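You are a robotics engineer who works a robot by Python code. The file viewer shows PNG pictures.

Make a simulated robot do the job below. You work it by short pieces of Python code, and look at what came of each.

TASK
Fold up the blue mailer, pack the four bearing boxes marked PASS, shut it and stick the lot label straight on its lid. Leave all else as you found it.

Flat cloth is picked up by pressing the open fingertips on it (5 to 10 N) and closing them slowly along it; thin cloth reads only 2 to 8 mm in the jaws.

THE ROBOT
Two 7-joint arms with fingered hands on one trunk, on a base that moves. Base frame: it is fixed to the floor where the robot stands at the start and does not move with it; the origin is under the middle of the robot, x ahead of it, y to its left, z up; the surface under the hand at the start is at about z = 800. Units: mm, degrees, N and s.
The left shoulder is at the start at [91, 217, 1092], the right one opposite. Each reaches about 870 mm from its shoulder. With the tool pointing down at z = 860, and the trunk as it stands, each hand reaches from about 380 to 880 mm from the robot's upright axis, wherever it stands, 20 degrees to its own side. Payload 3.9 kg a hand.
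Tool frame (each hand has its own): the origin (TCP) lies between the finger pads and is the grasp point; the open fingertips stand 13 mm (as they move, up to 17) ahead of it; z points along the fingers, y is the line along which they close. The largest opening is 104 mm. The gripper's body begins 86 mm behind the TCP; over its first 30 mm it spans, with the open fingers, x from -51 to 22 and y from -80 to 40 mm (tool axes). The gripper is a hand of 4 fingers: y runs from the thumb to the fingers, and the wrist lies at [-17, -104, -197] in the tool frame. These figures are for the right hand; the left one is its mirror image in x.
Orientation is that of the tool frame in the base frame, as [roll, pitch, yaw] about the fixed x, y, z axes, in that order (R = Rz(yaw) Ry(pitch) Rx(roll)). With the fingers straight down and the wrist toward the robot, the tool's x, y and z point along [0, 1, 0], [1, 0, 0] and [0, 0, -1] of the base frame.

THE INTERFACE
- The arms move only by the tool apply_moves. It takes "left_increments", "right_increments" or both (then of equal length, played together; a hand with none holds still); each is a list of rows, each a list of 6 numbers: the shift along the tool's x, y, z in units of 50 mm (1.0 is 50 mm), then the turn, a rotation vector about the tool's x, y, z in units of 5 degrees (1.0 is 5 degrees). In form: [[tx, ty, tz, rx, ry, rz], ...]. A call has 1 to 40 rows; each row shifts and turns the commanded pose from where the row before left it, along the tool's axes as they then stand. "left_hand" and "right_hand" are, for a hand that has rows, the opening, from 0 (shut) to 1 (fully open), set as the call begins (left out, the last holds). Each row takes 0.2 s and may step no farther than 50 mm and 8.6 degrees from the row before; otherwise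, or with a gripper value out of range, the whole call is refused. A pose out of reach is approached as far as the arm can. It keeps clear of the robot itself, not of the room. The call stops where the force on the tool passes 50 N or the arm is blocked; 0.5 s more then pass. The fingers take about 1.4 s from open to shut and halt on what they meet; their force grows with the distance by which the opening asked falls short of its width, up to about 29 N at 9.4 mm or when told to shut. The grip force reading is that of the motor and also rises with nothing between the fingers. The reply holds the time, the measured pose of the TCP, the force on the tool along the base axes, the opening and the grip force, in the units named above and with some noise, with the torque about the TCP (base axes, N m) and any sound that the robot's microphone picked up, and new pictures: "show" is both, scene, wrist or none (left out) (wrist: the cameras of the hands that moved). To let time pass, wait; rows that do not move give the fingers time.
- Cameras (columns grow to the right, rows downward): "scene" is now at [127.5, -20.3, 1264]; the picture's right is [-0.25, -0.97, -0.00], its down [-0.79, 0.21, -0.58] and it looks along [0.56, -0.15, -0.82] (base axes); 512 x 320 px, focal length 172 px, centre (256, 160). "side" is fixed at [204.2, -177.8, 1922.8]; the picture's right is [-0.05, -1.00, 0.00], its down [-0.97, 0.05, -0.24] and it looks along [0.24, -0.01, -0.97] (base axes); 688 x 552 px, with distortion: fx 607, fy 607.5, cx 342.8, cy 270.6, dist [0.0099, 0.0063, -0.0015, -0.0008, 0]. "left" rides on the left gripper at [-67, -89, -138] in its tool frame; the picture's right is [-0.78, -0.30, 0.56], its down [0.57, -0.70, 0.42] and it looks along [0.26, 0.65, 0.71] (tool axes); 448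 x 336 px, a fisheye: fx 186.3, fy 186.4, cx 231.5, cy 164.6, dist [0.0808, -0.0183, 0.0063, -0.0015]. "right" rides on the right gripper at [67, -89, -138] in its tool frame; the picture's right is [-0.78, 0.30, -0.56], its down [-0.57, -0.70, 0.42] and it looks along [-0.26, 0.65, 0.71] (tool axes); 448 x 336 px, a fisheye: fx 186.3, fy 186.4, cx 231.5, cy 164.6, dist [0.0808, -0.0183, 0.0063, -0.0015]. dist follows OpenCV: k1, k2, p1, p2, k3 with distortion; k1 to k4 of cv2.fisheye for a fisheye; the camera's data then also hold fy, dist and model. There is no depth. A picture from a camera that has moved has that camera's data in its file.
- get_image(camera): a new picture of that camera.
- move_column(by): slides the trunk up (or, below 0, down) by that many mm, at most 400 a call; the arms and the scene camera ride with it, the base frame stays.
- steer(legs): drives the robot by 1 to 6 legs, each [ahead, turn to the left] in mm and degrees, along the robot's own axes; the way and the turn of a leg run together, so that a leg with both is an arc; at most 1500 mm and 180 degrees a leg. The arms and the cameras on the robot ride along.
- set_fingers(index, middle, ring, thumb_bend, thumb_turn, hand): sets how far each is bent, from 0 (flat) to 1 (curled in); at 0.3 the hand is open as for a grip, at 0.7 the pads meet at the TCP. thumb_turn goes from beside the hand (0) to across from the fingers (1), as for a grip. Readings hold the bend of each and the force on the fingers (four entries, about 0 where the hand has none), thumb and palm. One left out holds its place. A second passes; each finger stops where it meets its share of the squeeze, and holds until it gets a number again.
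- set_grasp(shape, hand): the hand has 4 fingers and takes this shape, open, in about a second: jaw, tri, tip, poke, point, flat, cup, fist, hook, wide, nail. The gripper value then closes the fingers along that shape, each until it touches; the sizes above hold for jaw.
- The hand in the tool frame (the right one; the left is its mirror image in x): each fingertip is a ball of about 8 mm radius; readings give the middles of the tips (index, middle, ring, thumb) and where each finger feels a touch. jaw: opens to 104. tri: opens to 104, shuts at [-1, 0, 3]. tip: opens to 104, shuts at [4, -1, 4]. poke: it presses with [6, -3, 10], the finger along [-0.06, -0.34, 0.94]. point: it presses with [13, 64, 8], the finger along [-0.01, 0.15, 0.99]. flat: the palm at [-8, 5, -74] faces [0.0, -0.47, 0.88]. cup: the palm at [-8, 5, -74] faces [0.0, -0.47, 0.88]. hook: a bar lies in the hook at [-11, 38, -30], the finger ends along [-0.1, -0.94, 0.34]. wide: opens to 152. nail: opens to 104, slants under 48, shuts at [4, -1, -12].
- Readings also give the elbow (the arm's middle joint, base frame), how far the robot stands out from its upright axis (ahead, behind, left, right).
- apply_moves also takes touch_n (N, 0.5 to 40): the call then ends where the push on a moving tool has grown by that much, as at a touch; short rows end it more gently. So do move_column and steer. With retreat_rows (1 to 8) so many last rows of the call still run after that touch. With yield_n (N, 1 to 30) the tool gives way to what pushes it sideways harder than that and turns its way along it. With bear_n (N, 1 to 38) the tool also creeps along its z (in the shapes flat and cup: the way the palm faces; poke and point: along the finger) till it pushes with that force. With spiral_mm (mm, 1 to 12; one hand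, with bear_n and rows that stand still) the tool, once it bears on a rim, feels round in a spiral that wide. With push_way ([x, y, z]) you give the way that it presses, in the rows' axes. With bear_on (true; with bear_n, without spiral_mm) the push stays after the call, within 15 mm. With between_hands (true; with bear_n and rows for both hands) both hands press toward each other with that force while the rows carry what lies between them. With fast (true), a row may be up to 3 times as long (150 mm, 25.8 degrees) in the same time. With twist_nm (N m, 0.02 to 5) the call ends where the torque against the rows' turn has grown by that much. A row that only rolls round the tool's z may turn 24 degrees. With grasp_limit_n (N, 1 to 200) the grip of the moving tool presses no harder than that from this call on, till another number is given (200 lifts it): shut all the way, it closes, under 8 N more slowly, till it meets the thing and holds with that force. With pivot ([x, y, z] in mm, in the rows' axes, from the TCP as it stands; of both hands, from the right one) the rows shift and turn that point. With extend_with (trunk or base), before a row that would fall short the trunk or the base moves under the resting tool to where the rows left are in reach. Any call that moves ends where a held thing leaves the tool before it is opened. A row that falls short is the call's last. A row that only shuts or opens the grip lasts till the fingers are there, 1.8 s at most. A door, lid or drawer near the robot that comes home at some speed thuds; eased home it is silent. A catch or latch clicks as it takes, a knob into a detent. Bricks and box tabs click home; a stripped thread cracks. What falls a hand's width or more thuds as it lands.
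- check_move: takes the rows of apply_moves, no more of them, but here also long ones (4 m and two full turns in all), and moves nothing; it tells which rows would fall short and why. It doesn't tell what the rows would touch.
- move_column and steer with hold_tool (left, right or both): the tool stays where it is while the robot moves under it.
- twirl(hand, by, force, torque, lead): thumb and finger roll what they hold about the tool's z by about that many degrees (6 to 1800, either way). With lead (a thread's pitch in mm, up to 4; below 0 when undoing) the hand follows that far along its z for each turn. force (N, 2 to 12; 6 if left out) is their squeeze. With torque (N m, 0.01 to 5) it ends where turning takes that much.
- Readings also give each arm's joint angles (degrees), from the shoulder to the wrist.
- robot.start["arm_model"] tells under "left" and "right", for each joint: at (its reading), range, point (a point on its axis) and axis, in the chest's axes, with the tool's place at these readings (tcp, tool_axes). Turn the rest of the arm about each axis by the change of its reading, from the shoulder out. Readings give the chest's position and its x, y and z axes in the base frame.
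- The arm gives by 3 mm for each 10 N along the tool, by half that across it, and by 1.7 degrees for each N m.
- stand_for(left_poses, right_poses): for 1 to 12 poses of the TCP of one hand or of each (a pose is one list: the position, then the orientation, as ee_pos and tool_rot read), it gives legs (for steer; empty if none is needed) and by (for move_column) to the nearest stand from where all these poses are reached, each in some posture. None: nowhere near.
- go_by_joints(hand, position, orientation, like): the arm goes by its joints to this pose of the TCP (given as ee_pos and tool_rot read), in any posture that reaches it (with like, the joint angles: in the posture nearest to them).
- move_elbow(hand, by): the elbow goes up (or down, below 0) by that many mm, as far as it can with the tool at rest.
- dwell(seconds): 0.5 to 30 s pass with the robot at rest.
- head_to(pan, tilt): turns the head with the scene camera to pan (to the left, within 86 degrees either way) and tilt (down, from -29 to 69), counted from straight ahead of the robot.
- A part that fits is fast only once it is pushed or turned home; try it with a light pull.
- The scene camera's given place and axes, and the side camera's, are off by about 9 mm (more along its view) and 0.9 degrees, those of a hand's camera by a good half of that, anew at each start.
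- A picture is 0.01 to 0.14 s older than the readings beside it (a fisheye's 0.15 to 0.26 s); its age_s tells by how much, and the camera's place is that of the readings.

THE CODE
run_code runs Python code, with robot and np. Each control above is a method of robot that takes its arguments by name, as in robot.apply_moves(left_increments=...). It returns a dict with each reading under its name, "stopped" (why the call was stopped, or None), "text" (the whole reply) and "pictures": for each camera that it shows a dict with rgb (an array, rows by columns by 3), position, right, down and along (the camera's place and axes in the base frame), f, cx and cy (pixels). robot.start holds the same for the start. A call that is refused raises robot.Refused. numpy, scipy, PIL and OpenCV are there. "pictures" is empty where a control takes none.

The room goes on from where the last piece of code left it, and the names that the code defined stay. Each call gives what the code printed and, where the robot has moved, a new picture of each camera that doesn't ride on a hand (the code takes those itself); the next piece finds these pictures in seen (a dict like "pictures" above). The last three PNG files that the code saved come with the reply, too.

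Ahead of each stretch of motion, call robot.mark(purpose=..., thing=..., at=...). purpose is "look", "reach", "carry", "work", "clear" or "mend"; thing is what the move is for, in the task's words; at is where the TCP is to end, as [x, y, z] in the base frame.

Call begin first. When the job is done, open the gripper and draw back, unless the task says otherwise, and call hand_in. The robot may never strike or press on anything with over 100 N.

Request:
begin()

```text
The code runs in /workdir/runs/start0.
time: 0.0
left_ee_pos: [595.7, 31.1, 1042.6]
left_tool_rot: [180.0, 0.0, 90.0]
left_wrist_force: [0.4, -0.2, 0.4]
left_torque: [0.0, -0.01, 0.01]
left_finger_gap: 103.5
left_grip_force: 0.1
left_shape: jaw
left_bend: [0.3, 0.3, 0.3, 0.3, 0.98]
left_finger forces: [0.0, 0.0, 0.0, 0.0, 0.0, 0.0]
left_fingertips: [[-12.1, 59.2, 2.8], [11.1, 59.9, 4.5], [35.1, 60.8, -0.5], [0.0, -60.5, 1.0]]
left_joint angles: [91.2, 51.5, -57.5, 88.8, -110.5, 88.1, -125.2]
left_elbow: [343.9, 345.8, 1153.7]
right_ee_pos: [411.3, -456.4, 1096.3]
right_tool_rot: [179.9, 0.0, 90.1]
right_wrist_force: [-0.1, -1.1, 0.4]
right_torque: [0.01, -0.04, 0.01]
right_finger_gap: 103.5
right_grip_force: 0.0
right_shape: jaw
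right_bend: [0.3, 0.3, 0.3, 0.3, 0.98]
right_finger forces: [0.1, 0.0, 0.0, 0.0, 0.1, 0.0]
right_fingertips: [[11.7, 58.7, 2.7], [-11.1, 59.8, 3.5], [-35.1, 59.0, -0.8], [0.1, -60.7, 1.0]]
right_joint angles: [2.7, 73.3, 47.5, 122.6, 84.0, -107.4, 21.3]
right_elbow: [98.2, -507.6, 1011.7]
trunk travel left (down, up): [-525.0, 415.0]
robot x, y, heading: [2.2, 1.2, 0.1]
stands out: [673.0, 235.0, 419.0, 575.0]
chest position: [1.1, 0.2, 1072.9]
chest axes: [[1.0, 0.0, -0.0002], [0.0, 1.0, 0.0001], [0.0002, -0.0001, 1.0]]
head pan, tilt: [-14.7, 54.6]
at 0 s; pictures: scene, side
```

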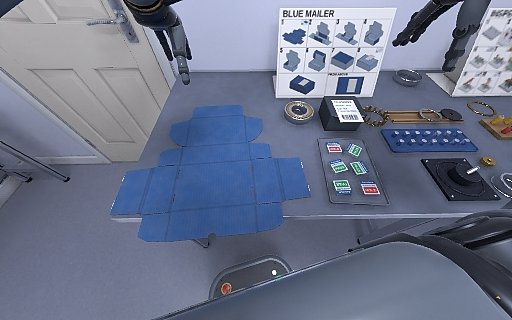

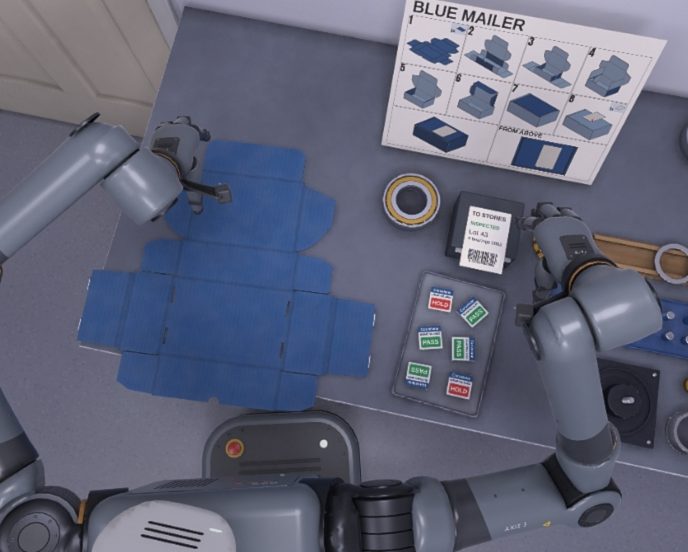

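```python
import numpy as np, cv2, json
from PIL import Image
print(robot.start.keys())
for k,v in robot.start.items():
    if k not in ('pictures','text'):
        print(k, v if k!='arm_model' else json.dumps(v, default=lambda o: o.tolist()))
for k,p in robot.start['pictures'].items():
    print(k,{a:(b if a!='rgb' else b.shape) for a,b in p.items()})
def save(img,name,box=None,s=1):
    im=Image.fromarray(img)
    if box: im=im.crop(box)
    im=im.resize((int(im.width*s),int(im.height*s)),Image.LANCZOS)
    im.save(name)
side=robot.start['pictures']['side']
save(side['rgb'],'a.png',(370,0,688,200),4)
save(side['rgb'],'b.png',(60,120,400,430),3.5)
save(side['rgb'],'c.png',(370,160,560,430),4)
```

```text
dict_keys(['stopped', 'text', 'time', 'left_ee_pos', 'left_tool_rot', 'left_wrist_force', 'left_torque', 'left_finger_gap', 'left_grip_force', 'left_shape', 'left_bend', 'left_finger forces', 'left_fingertips', 'left_joint angles', 'left_elbow', 'right_ee_pos', 'right_tool_rot', 'right_wrist_force', 'right_torque', 'right_finger_gap', 'right_grip_force', 'right_shape', 'right_bend', 'right_finger forces', 'right_fingertips', 'right_joint angles', 'right_elbow', 'trunk travel left (down, up)', 'robot x, y, heading', 'stands out', 'chest position', 'chest axes', 'head pan, tilt', 'pictures', 'arm_model'])
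stopped None
time 0.0
left_ee_pos [595.7, 31.1, 1042.6]
left_tool_rot [180.0, 0.0, 90.0]
left_wrist_force [0.4, -0.2, 0.4]
left_torque [0.0, -0.01, 0.01]
left_finger_gap 103.5
left_grip_force 0.1
left_shape jaw
left_bend [0.3, 0.3, 0.3, 0.3, 0.98]
left_finger forces [0.0, 0.0, 0.0, 0.0, 0.0, 0.0]
left_fingertips [[-12.1, 59.2, 2.8], [11.1, 59.9, 4.5], [35.1, 60.8, -0.5], [0.0, -60.5, 1.0]]
left_joint angles [91.2, 51.5, -57.5, 88.8, -110.5, 88.1, -125.2]
left_elbow [343.9, 345.8, 1153.7]
right_ee_pos [411.3, -456.4, 1096.3]
right_tool_rot [179.9, 0.0, 90.1]
right_wrist_force [-0.1, -1.1, 0.4]
right_torque [0.01, -0.04, 0.01]
right_finger_gap 103.5
right_grip_force 0.0
right_shape jaw
right_bend [0.3, 0.3, 0.3, 0.3, 0.98]
right_finger forces [0.1, 0.0, 0.0, 0.0, 0.1, 0.0]
right_fingertips [[11.7, 58.7, 2.7], [-11.1, 59.8, 3.5], [-35.1, 59.0, -0.8], [0.1, -60.7, 1.0]]
right_joint angles [2.7, 73.3, 47.5, 122.6, 84.0, -107.4, 21.3]
right_elbow [98.2, -507.6, 1011.7]
trunk travel left (down, up) [-525.0, 415.0]
robot x, y, heading [2.2, 1.2, 0.1]
stands out [673.0, 235.0, 419.0, 575.0]
chest position [1.1, 0.2, 1072.9]
chest axes [[1.0, 0.0, -0.0002], [0.0, 1.0, 0.0001], [0.0002, -0.0001, 1.0]]
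head pan, tilt [-14.7, 54.6]
arm_model {"left": {"at": [91.23, 51.49, -57.49, 88.83, -110.49, 88.12, -125.24], "range": [[-66.0, 170.0], [-23.0, 147.0], [-147.0, 147.0], [2.0, 144.0], [-164.0, 164.0], [-115.0, 115.0], [-172.0, 172.0]], "point": [[69.8, 153.7, 0.1], [90.4, 217.0, 20.1], [162.0, 263.2, 36.0], [343.0, 346.5, 82.6], [419.7, 273.8, 122.9], [490.9, 49.2, 167.1], [524.0, 49.1, 123.2]], "axis": [[0.0, -0.9554, -0.2954], [-0.0216, -0.2953, 0.9552], [-0.8259, -0.5331, -0.1836], [0.3211, -0.1771, -0.9303], [-0.4803, 0.8162, -0.3211], [0.6522, 0.5772, 0.4915], [-0.6019, 0.0002, 0.7986]], "slides": [false, false, false, false, false, false, false], "tcp": [595.3, 32.3, -29.4], "tool_axes": [[0.0, 1.0, -0.0003], [1.0, 0.0, 0.0001], [0.0001, -0.0003, -1.0]]}, "right": {"at": [2.68, 73.29, 47.46, 122.64, 84.04, -107.39, 21.26], "range": [[-66.0, 170.0], [-23.0, 147.0], [-147.0, 147.0], [2.0, 144.0], [-164.0, 164.0], [-115.0, 115.0], [-172.0, 172.0]], "point": [[69.8, -153.4, 0.1], [70.8, -222.9, 0.1], [73.1, -306.0, -24.8], [97.6, -505.9, -60.9], [166.5, -495.4, 28.2], [307.2, -472.6, 221.0], [340.3, -472.6, 177.0]], "axis": [[0.0, -0.9553, 0.2956], [-0.9989, -0.0138, -0.0449], [0.0262, -0.9576, -0.2868], [-0.7624, -0.2047, 0.6139], [0.5303, 0.346, 0.774], [0.2896, -0.932, 0.2182], [0.6019, 0.0, -0.7986]], "slides": [false, false, false, false, false, false, false], "tcp": [411.7, -455.8, 24.4], "tool_axes": [[0.0, 1.0, 0.0], [1.0, 0.0, 0.0], [0.0, 0.0, -1.0]]}}
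scene {'position': array([ 127.5,  -20.3, 1264. ]), 'right': array([-2.530e-01, -9.675e-01, -1.000e-04]), 'down': array([-0.7888,  0.2063, -0.579 ]), 'along': array([ 0.5602, -0.1465, -0.8153]), 'f': 172.3, 'cx': 256.0, 'cy': 160.0, 'age_s': 0.082, 'rgb': (320, 512, 3)}
right {'position': array([ 321.7, -389.3, 1232.2]), 'right': array([ 0.2954, -0.7764,  0.5567]), 'down': array([-0.7014, -0.5719, -0.4254]), 'along': array([ 0.6487, -0.2648, -0.7134]), 'f': 186.3, 'cx': 231.5, 'cy': 164.6, 'fy': 186.4, 'dist': array([ 0.0808, -0.0183,  0.0063, -0.0015]), 'model': 'fisheye', 'age_s': 0.185, 'rgb': (336, 448, 3)}
left {'position': array([ 505.6,  -34.9, 1178.1]), 'right': array([-0.2962, -0.7751, -0.5581]), 'down': array([-0.7005,  0.5735, -0.4247]), 'along': array([ 0.6493,  0.2652, -0.7128]), 'f': 186.3, 'cx': 231.5, 'cy': 164.6, 'fy': 186.4, 'dist': array([ 0.0808, -0.0183,  0.0063, -0.0015]), 'model': 'fisheye', 'age_s': 0.197, 'rgb': (336, 448, 3)}
side {'position': array([ 204.2, -177.8, 1922.8]), 'right': array([-0.0467, -0.9989,  0.    ]), 'down': array([-0.9708,  0.0454, -0.2356]), 'along': array([ 0.2353, -0.011 , -0.9719]), 'f': 607.0, 'cx': 342.8, 'cy': 270.6, 'fy': 607.5, 'dist': array([ 0.0099,  0.0063, -0.0015, -0.0008,  0.    ]), 'model': 'radial', 'age_s': 0.078, 'rgb': (552, 688, 3)}
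at 0 s; pictures: a.png, b.png, c.png
```

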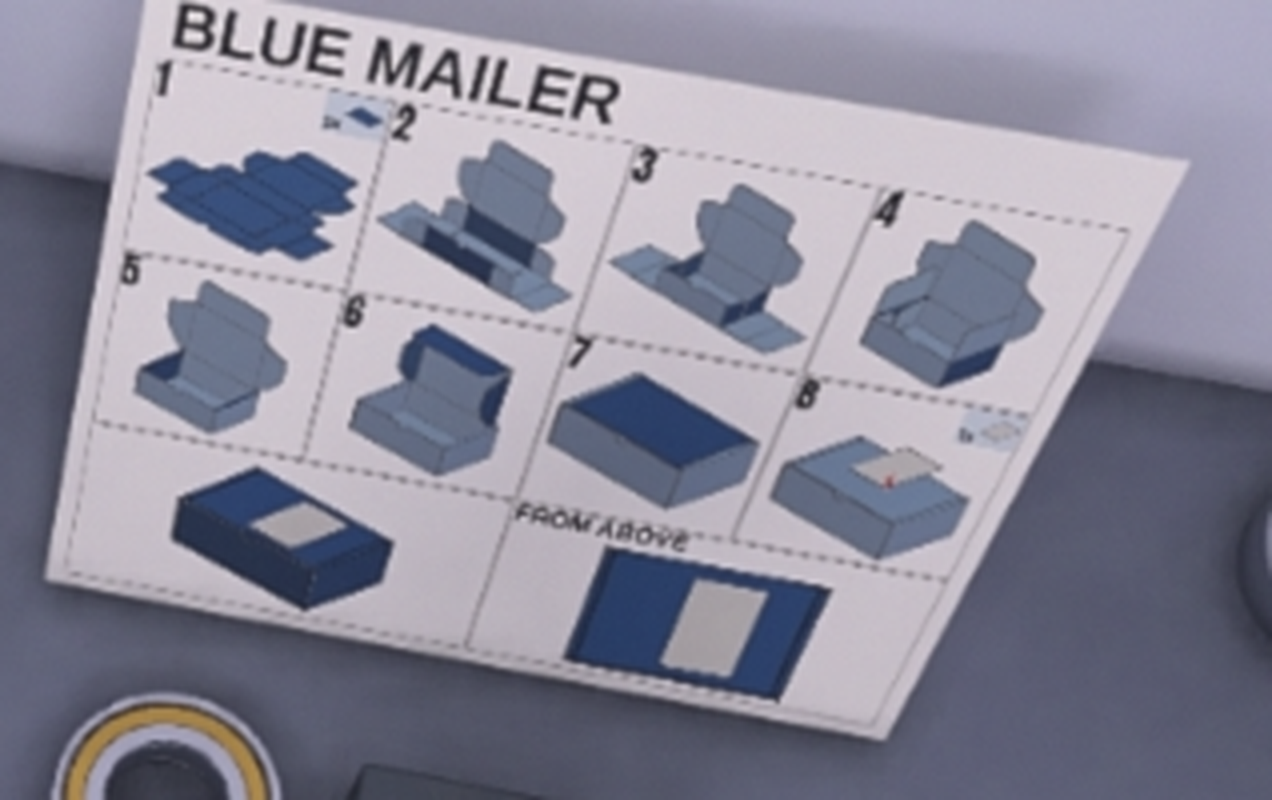

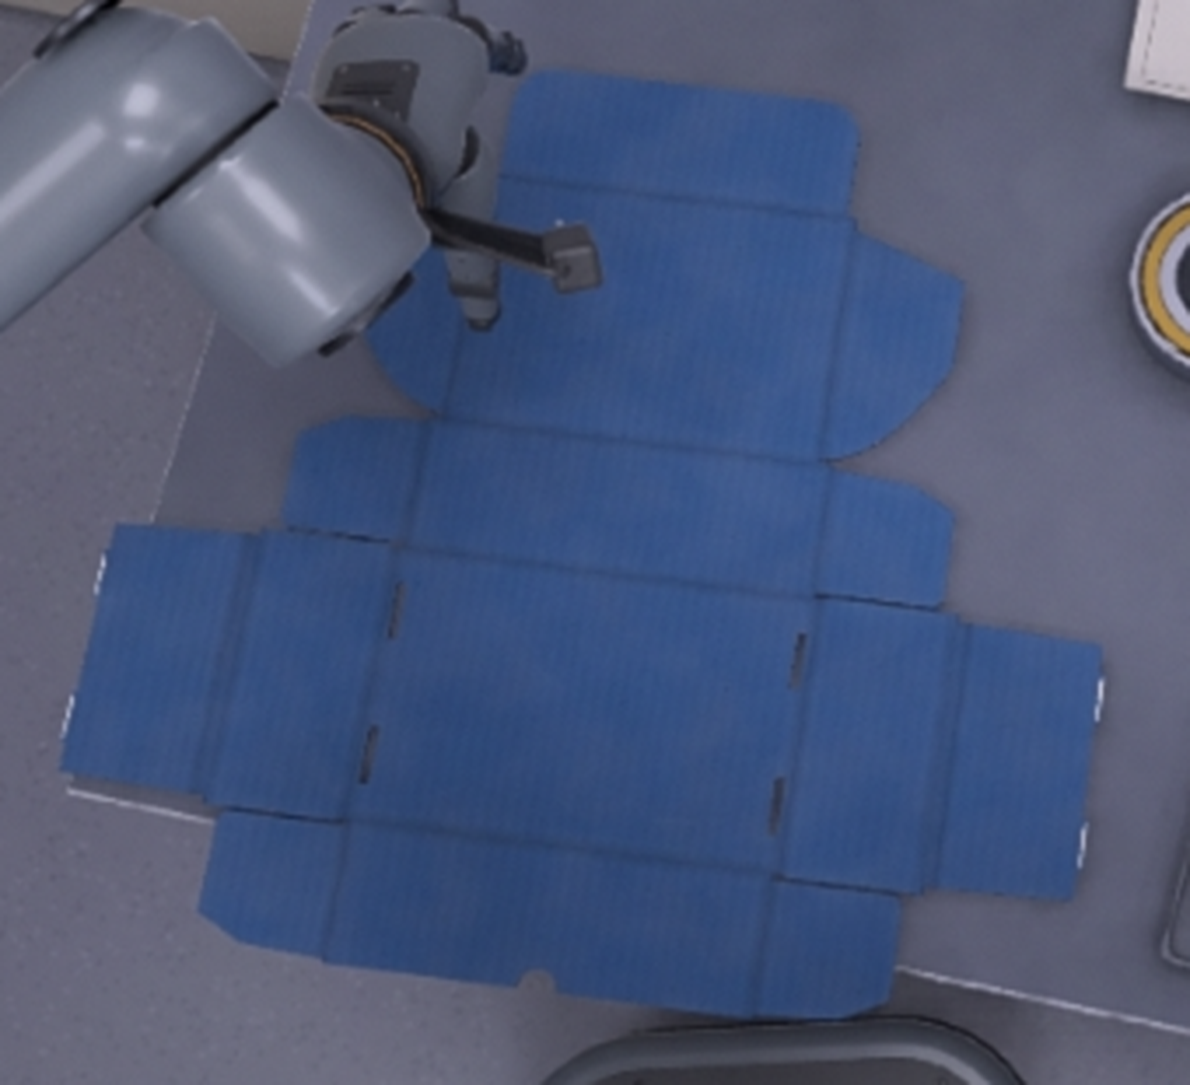

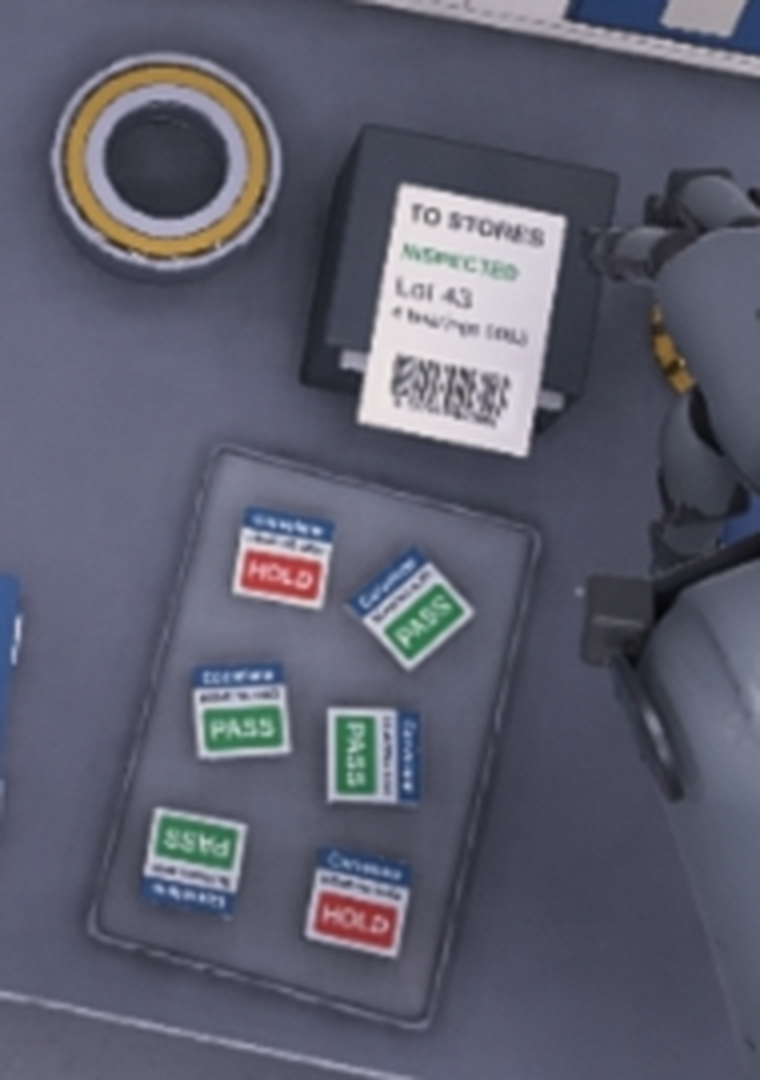

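```python
P0=robot.start['pictures']
save(P0['left']['rgb'],'a.png',None,2.5)
save(P0['right']['rgb'],'b.png',None,2.5)
save(P0['scene']['rgb'],'c.png',(90,0,420,260),4)
print(robot.start['text'][:300])
print([m for m in dir(robot) if not m.startswith('_')])
```

```text
time: 0.0
left_ee_pos: [595.7, 31.1, 1042.6]
left_tool_rot: [180.0, 0.0, 90.0]
left_wrist_force: [0.4, -0.2, 0.4]
left_torque: [0.0, -0.01, 0.01]
left_finger_gap: 103.5
left_grip_force: 0.1
left_shape: jaw
left_bend: [0.3, 0.3, 0.3, 0.3, 0.98]
left_finger forces: [0.0, 0.0, 0.0, 0.0, 0.0, 0.0]
left_
['Refused', 'start']
at 0 s; pictures: a.png, b.png, c.png
```

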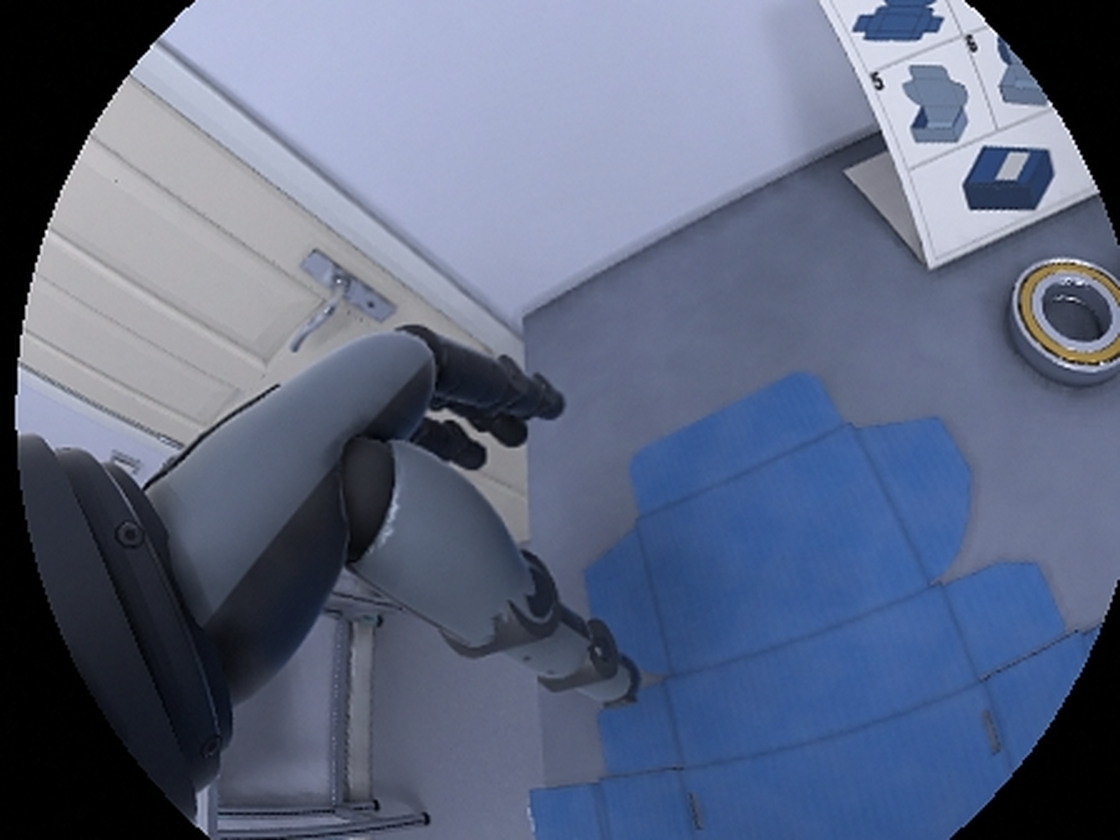

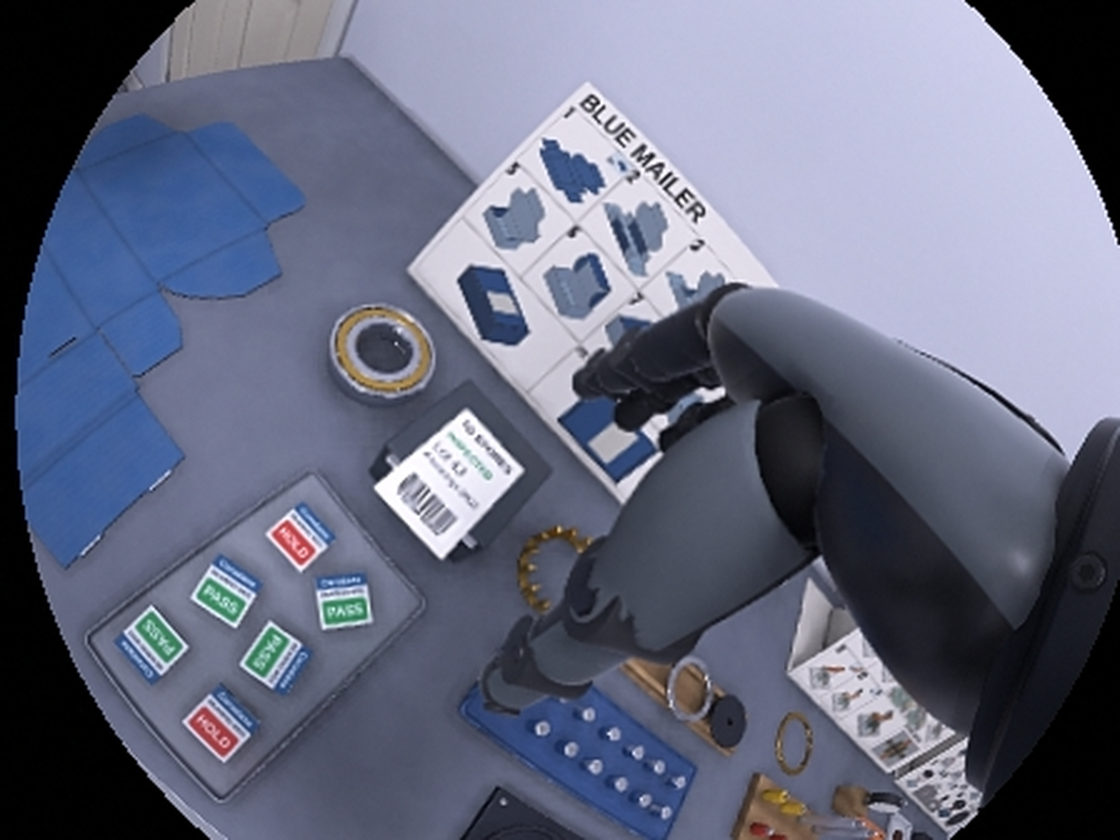

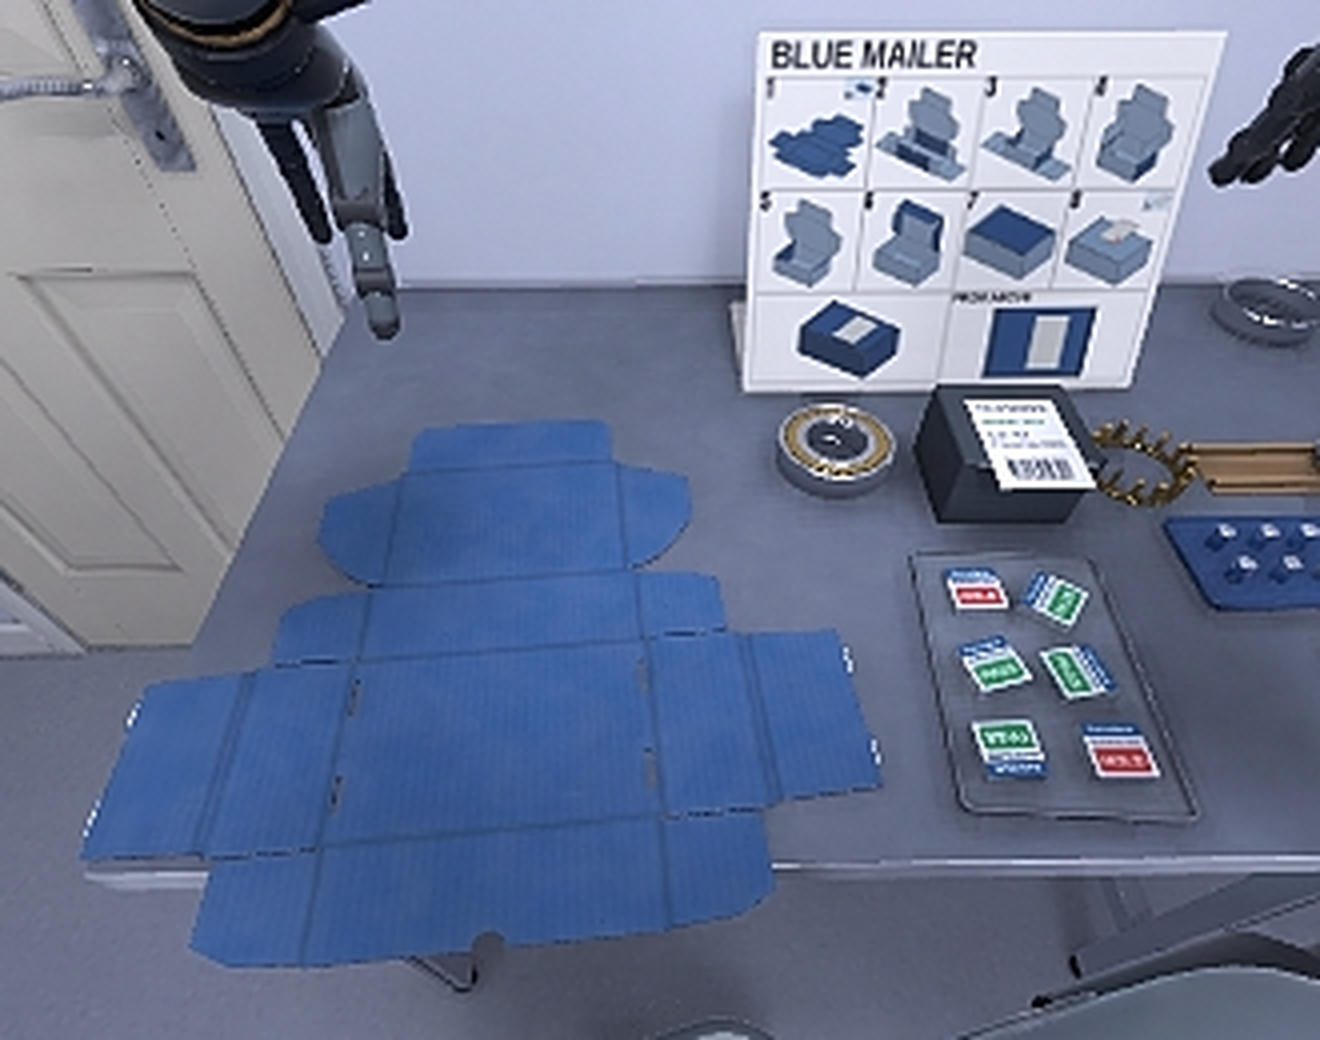

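```python
from scipy.spatial.transform import Rotation as Rot
def camR(p):
    R=np.array([p['right'],p['down'],p['along']],float)
    u,s,vt=np.linalg.svd(R); return u@vt
def proj(p,X):
    X=np.atleast_2d(np.asarray(X,float)); Y=(X-p['position'])@camR(p).T
    f=p['f']; fy=p.get('fy',f); m=p.get('model')
    if m=='fisheye':
        r=np.hypot(Y[:,0],Y[:,1]); th=np.arctan2(r,Y[:,2]); k=p['dist']
        td=th*(1+k[0]*th**2+k[1]*th**4+k[2]*th**6+k[3]*th**8)
        s=td/np.maximum(r,1e-9); x=Y[:,0]*s; y=Y[:,1]*s
    else:
        x=Y[:,0]/Y[:,2]; y=Y[:,1]/Y[:,2]
        if m=='radial':
            k1,k2,p1,p2,k3=p['dist']; r2=x*x+y*y; c=1+k1*r2+k2*r2**2+k3*r2**3
            x,y=x*c+2*p1*x*y+p2*(r2+2*x*x), y*c+p1*(r2+2*y*y)+2*p2*x*y
    return np.c_[f*x+p['cx'],fy*y+p['cy']]
def ray(p,uv):
    uv=np.atleast_2d(np.asarray(uv,float)); f=p['f']; fy=p.get('fy',f); m=p.get('model')
    x=(uv[:,0]-p['cx'])/f; y=(uv[:,1]-p['cy'])/fy
    if m=='fisheye':
        td=np.hypot(x,y); th=td.copy(); k=p['dist']
        for _ in range(20):
            g=th*(1+k[0]*th**2+k[1]*th**4+k[2]*th**6+k[3]*th**8)-td
            dg=1+3*k[0]*th**2+5*k[1]*th**4+7*k[2]*th**6+9*k[3]*th**8
            th-=g/dg
        s=np.sin(th)/np.maximum(td,1e-9); d=np.c_[x*s,y*s,np.cos(th)]
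    else:
        if m=='radial':
            k1,k2,p1,p2,k3=p['dist']; x0,y0=x.copy(),y.copy()
            for _ in range(10):
                r2=x*x+y*y; c=1+k1*r2+k2*r2**2+k3*r2**3
                x=(x0-2*p1*x*y-p2*(r2+2*x*x))/c; y=(y0-p1*(r2+2*y*y)-2*p2*x*y)/c
        d=np.c_[x,y,np.ones_like(x)]; d/=np.linalg.norm(d,axis=1)[:,None]
    return d@camR(p)
def onz(p,uv,z):
    d=ray(p,uv); t=(z-p['position'][2])/d[:,2]; return p['position']+d*t[:,None]
def tri(obs):
    A=np.zeros((3,3));b=np.zeros(3)
    for p,uv in obs:
        d=ray(p,uv)[0]; M=np.eye(3)-np.outer(d,d); A+=M; b+=M@p['position']
    X=np.linalg.solve(A,b)
    return X,[float(np.linalg.norm(np.cross(ray(p,uv)[0],X-p['position']))) for p,uv in obs]
def topview(p,z,x0,x1,y0,y1,s=2,grid=50):
    xs=np.arange(x1,x0,-1/s); ys=np.arange(y1,y0,-1/s)
    YY,XX=np.meshgrid(ys,xs); uv=proj(p,np.c_[XX.ravel(),YY.ravel(),np.full(XX.size,z)]).astype(np.float32)
    im=cv2.remap(p['rgb'],uv[:,0].reshape(XX.shape),uv[:,1].reshape(XX.shape),cv2.INTER_CUBIC)
    im=np.ascontiguousarray(np.clip(im,0,255).astype(np.uint8))
    if grid:
        for x in range(int(np.ceil(x0/grid))*grid,int(x1)+1,grid):
            r=int((x1-x)*s); cv2.putText(im,str(x),(2,r-2),0,0.45,(255,255,0),1)
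            for y in range(int(np.ceil(y0/grid))*grid,int(y1)+1,grid):
                c=int((y1-y)*s); cv2.drawMarker(im,(c,r),(255,255,0),0,7,1)
        for y in range(int(np.ceil(y0/grid))*grid,int(y1)+1,grid):
            c=int((y1-y)*s); cv2.putText(im,str(y),(c+2,12),0,0.45,(255,255,0),1)
    return im
def avgimg(cam,n=6):
    ps=[robot.get_image(camera=cam) for _ in range(n)]
    ps=[q['pictures'][cam] for q in ps]
    p=dict(ps[-1]); p['rgb']=np.clip(np.mean([q['rgb'].astype(float) for q in ps],0)+0.5,0,255).astype(np.uint8)
    for k in ('position','right','down','along'): p[k]=np.mean([q[k] for q in ps],0)
    return p
A0={c:avgimg(c) for c in ('side','scene','left','right')}
for n,c in zip('abc',('side','scene','left')):
    save(topview(A0[c],802,180,760,-330,330,2),n+'.png')
```

```text
at 0 s; pictures: a.png, b.png, c.png
```

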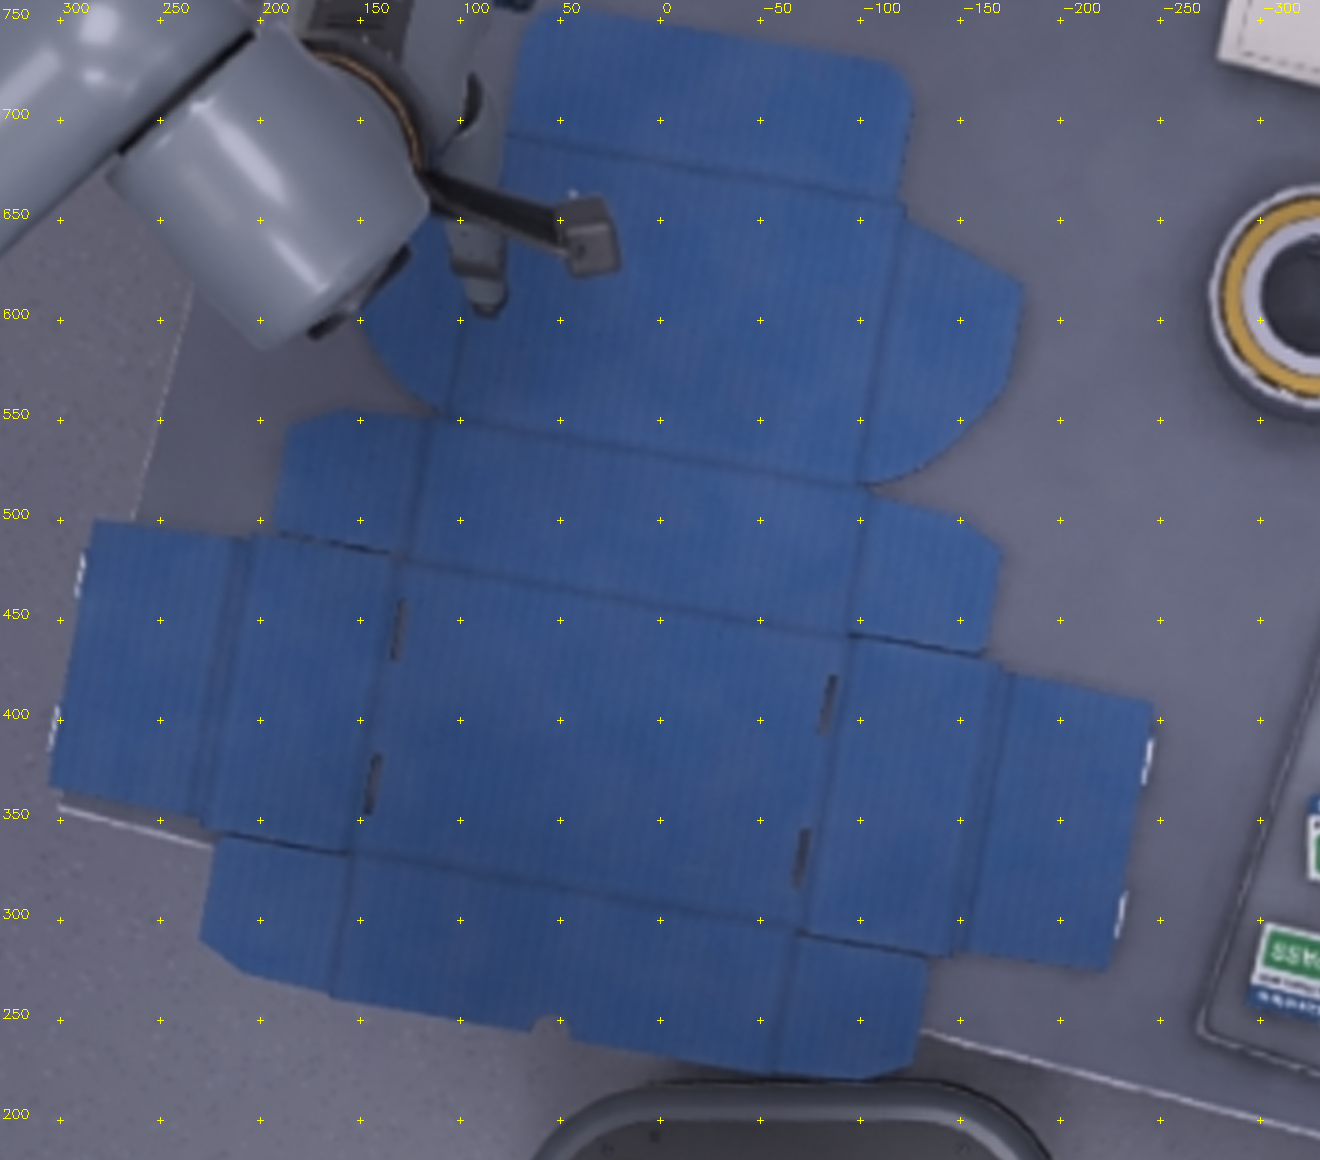

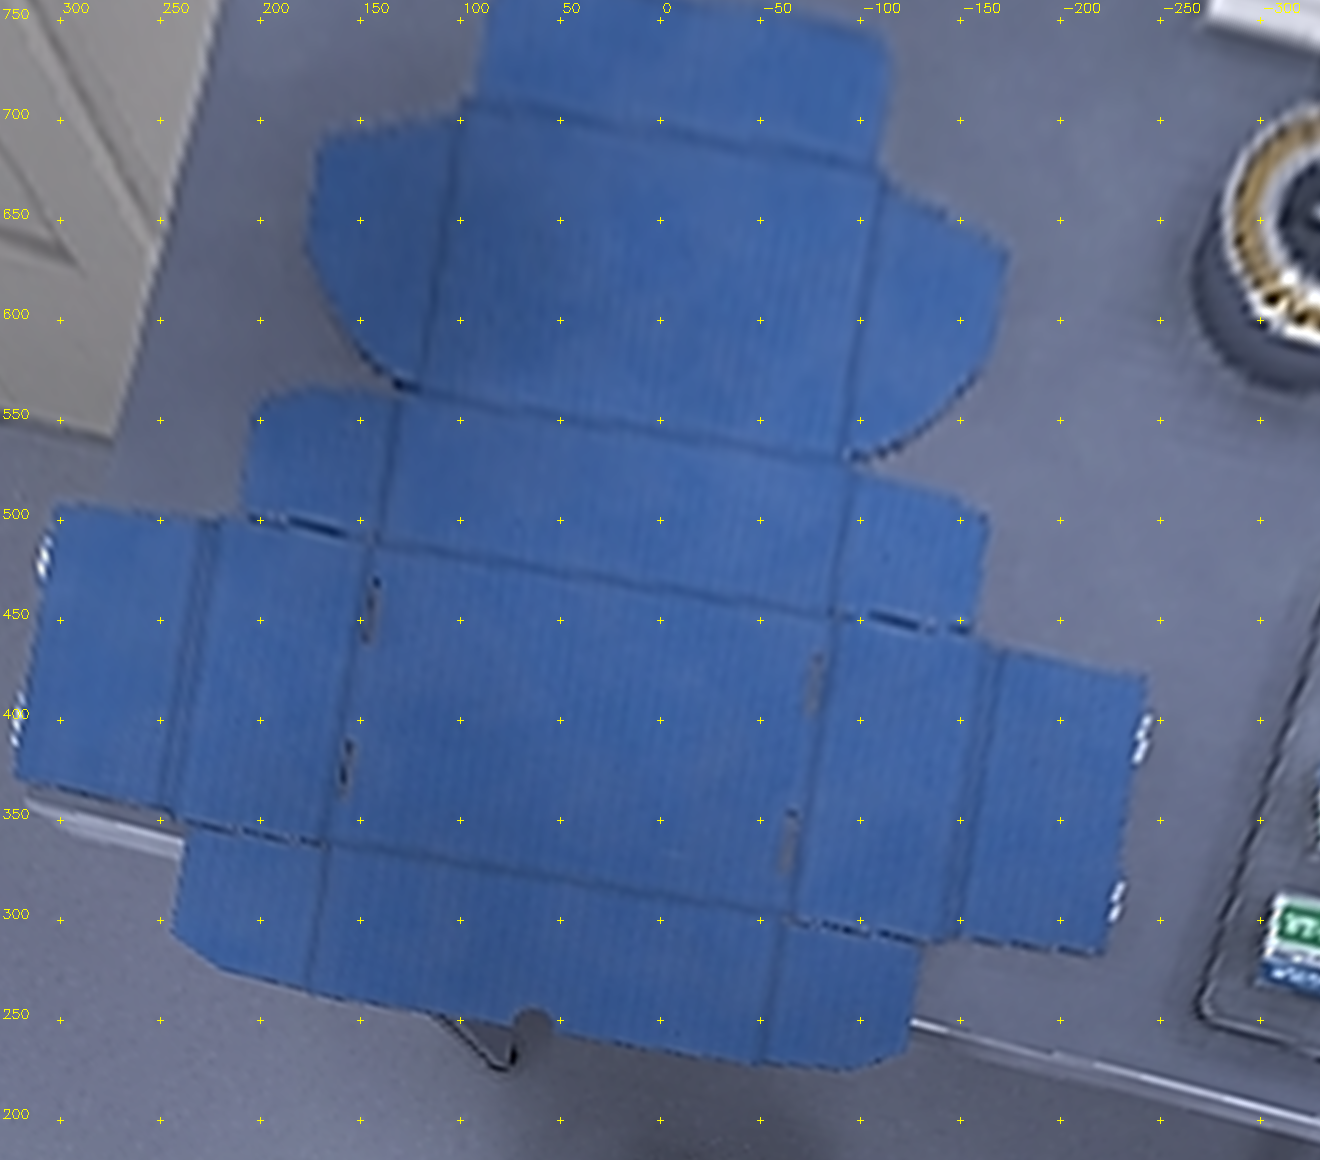

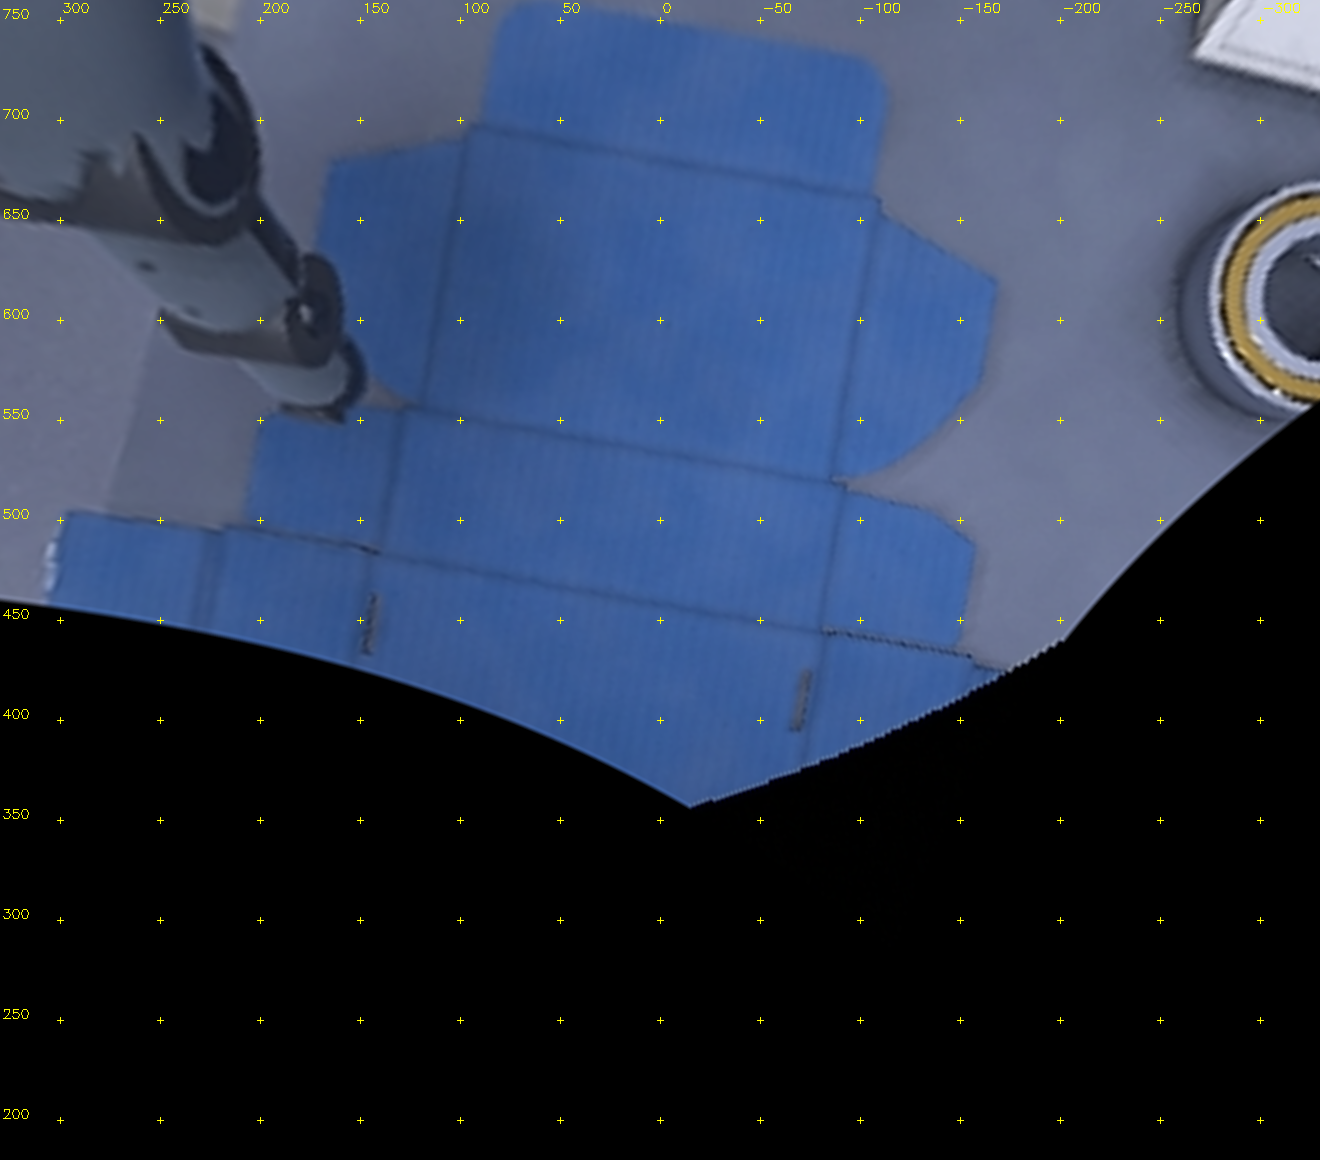

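```python
save(topview(A0['right'],802,180,780,-560,100,2),'a.png')
save(topview(A0['side'],802,180,780,-560,100,2),'b.png')
save(topview(A0['scene'],802,180,780,-560,100,2),'c.png')
```

```text
at 0 s; pictures: a.png, b.png, c.png
```

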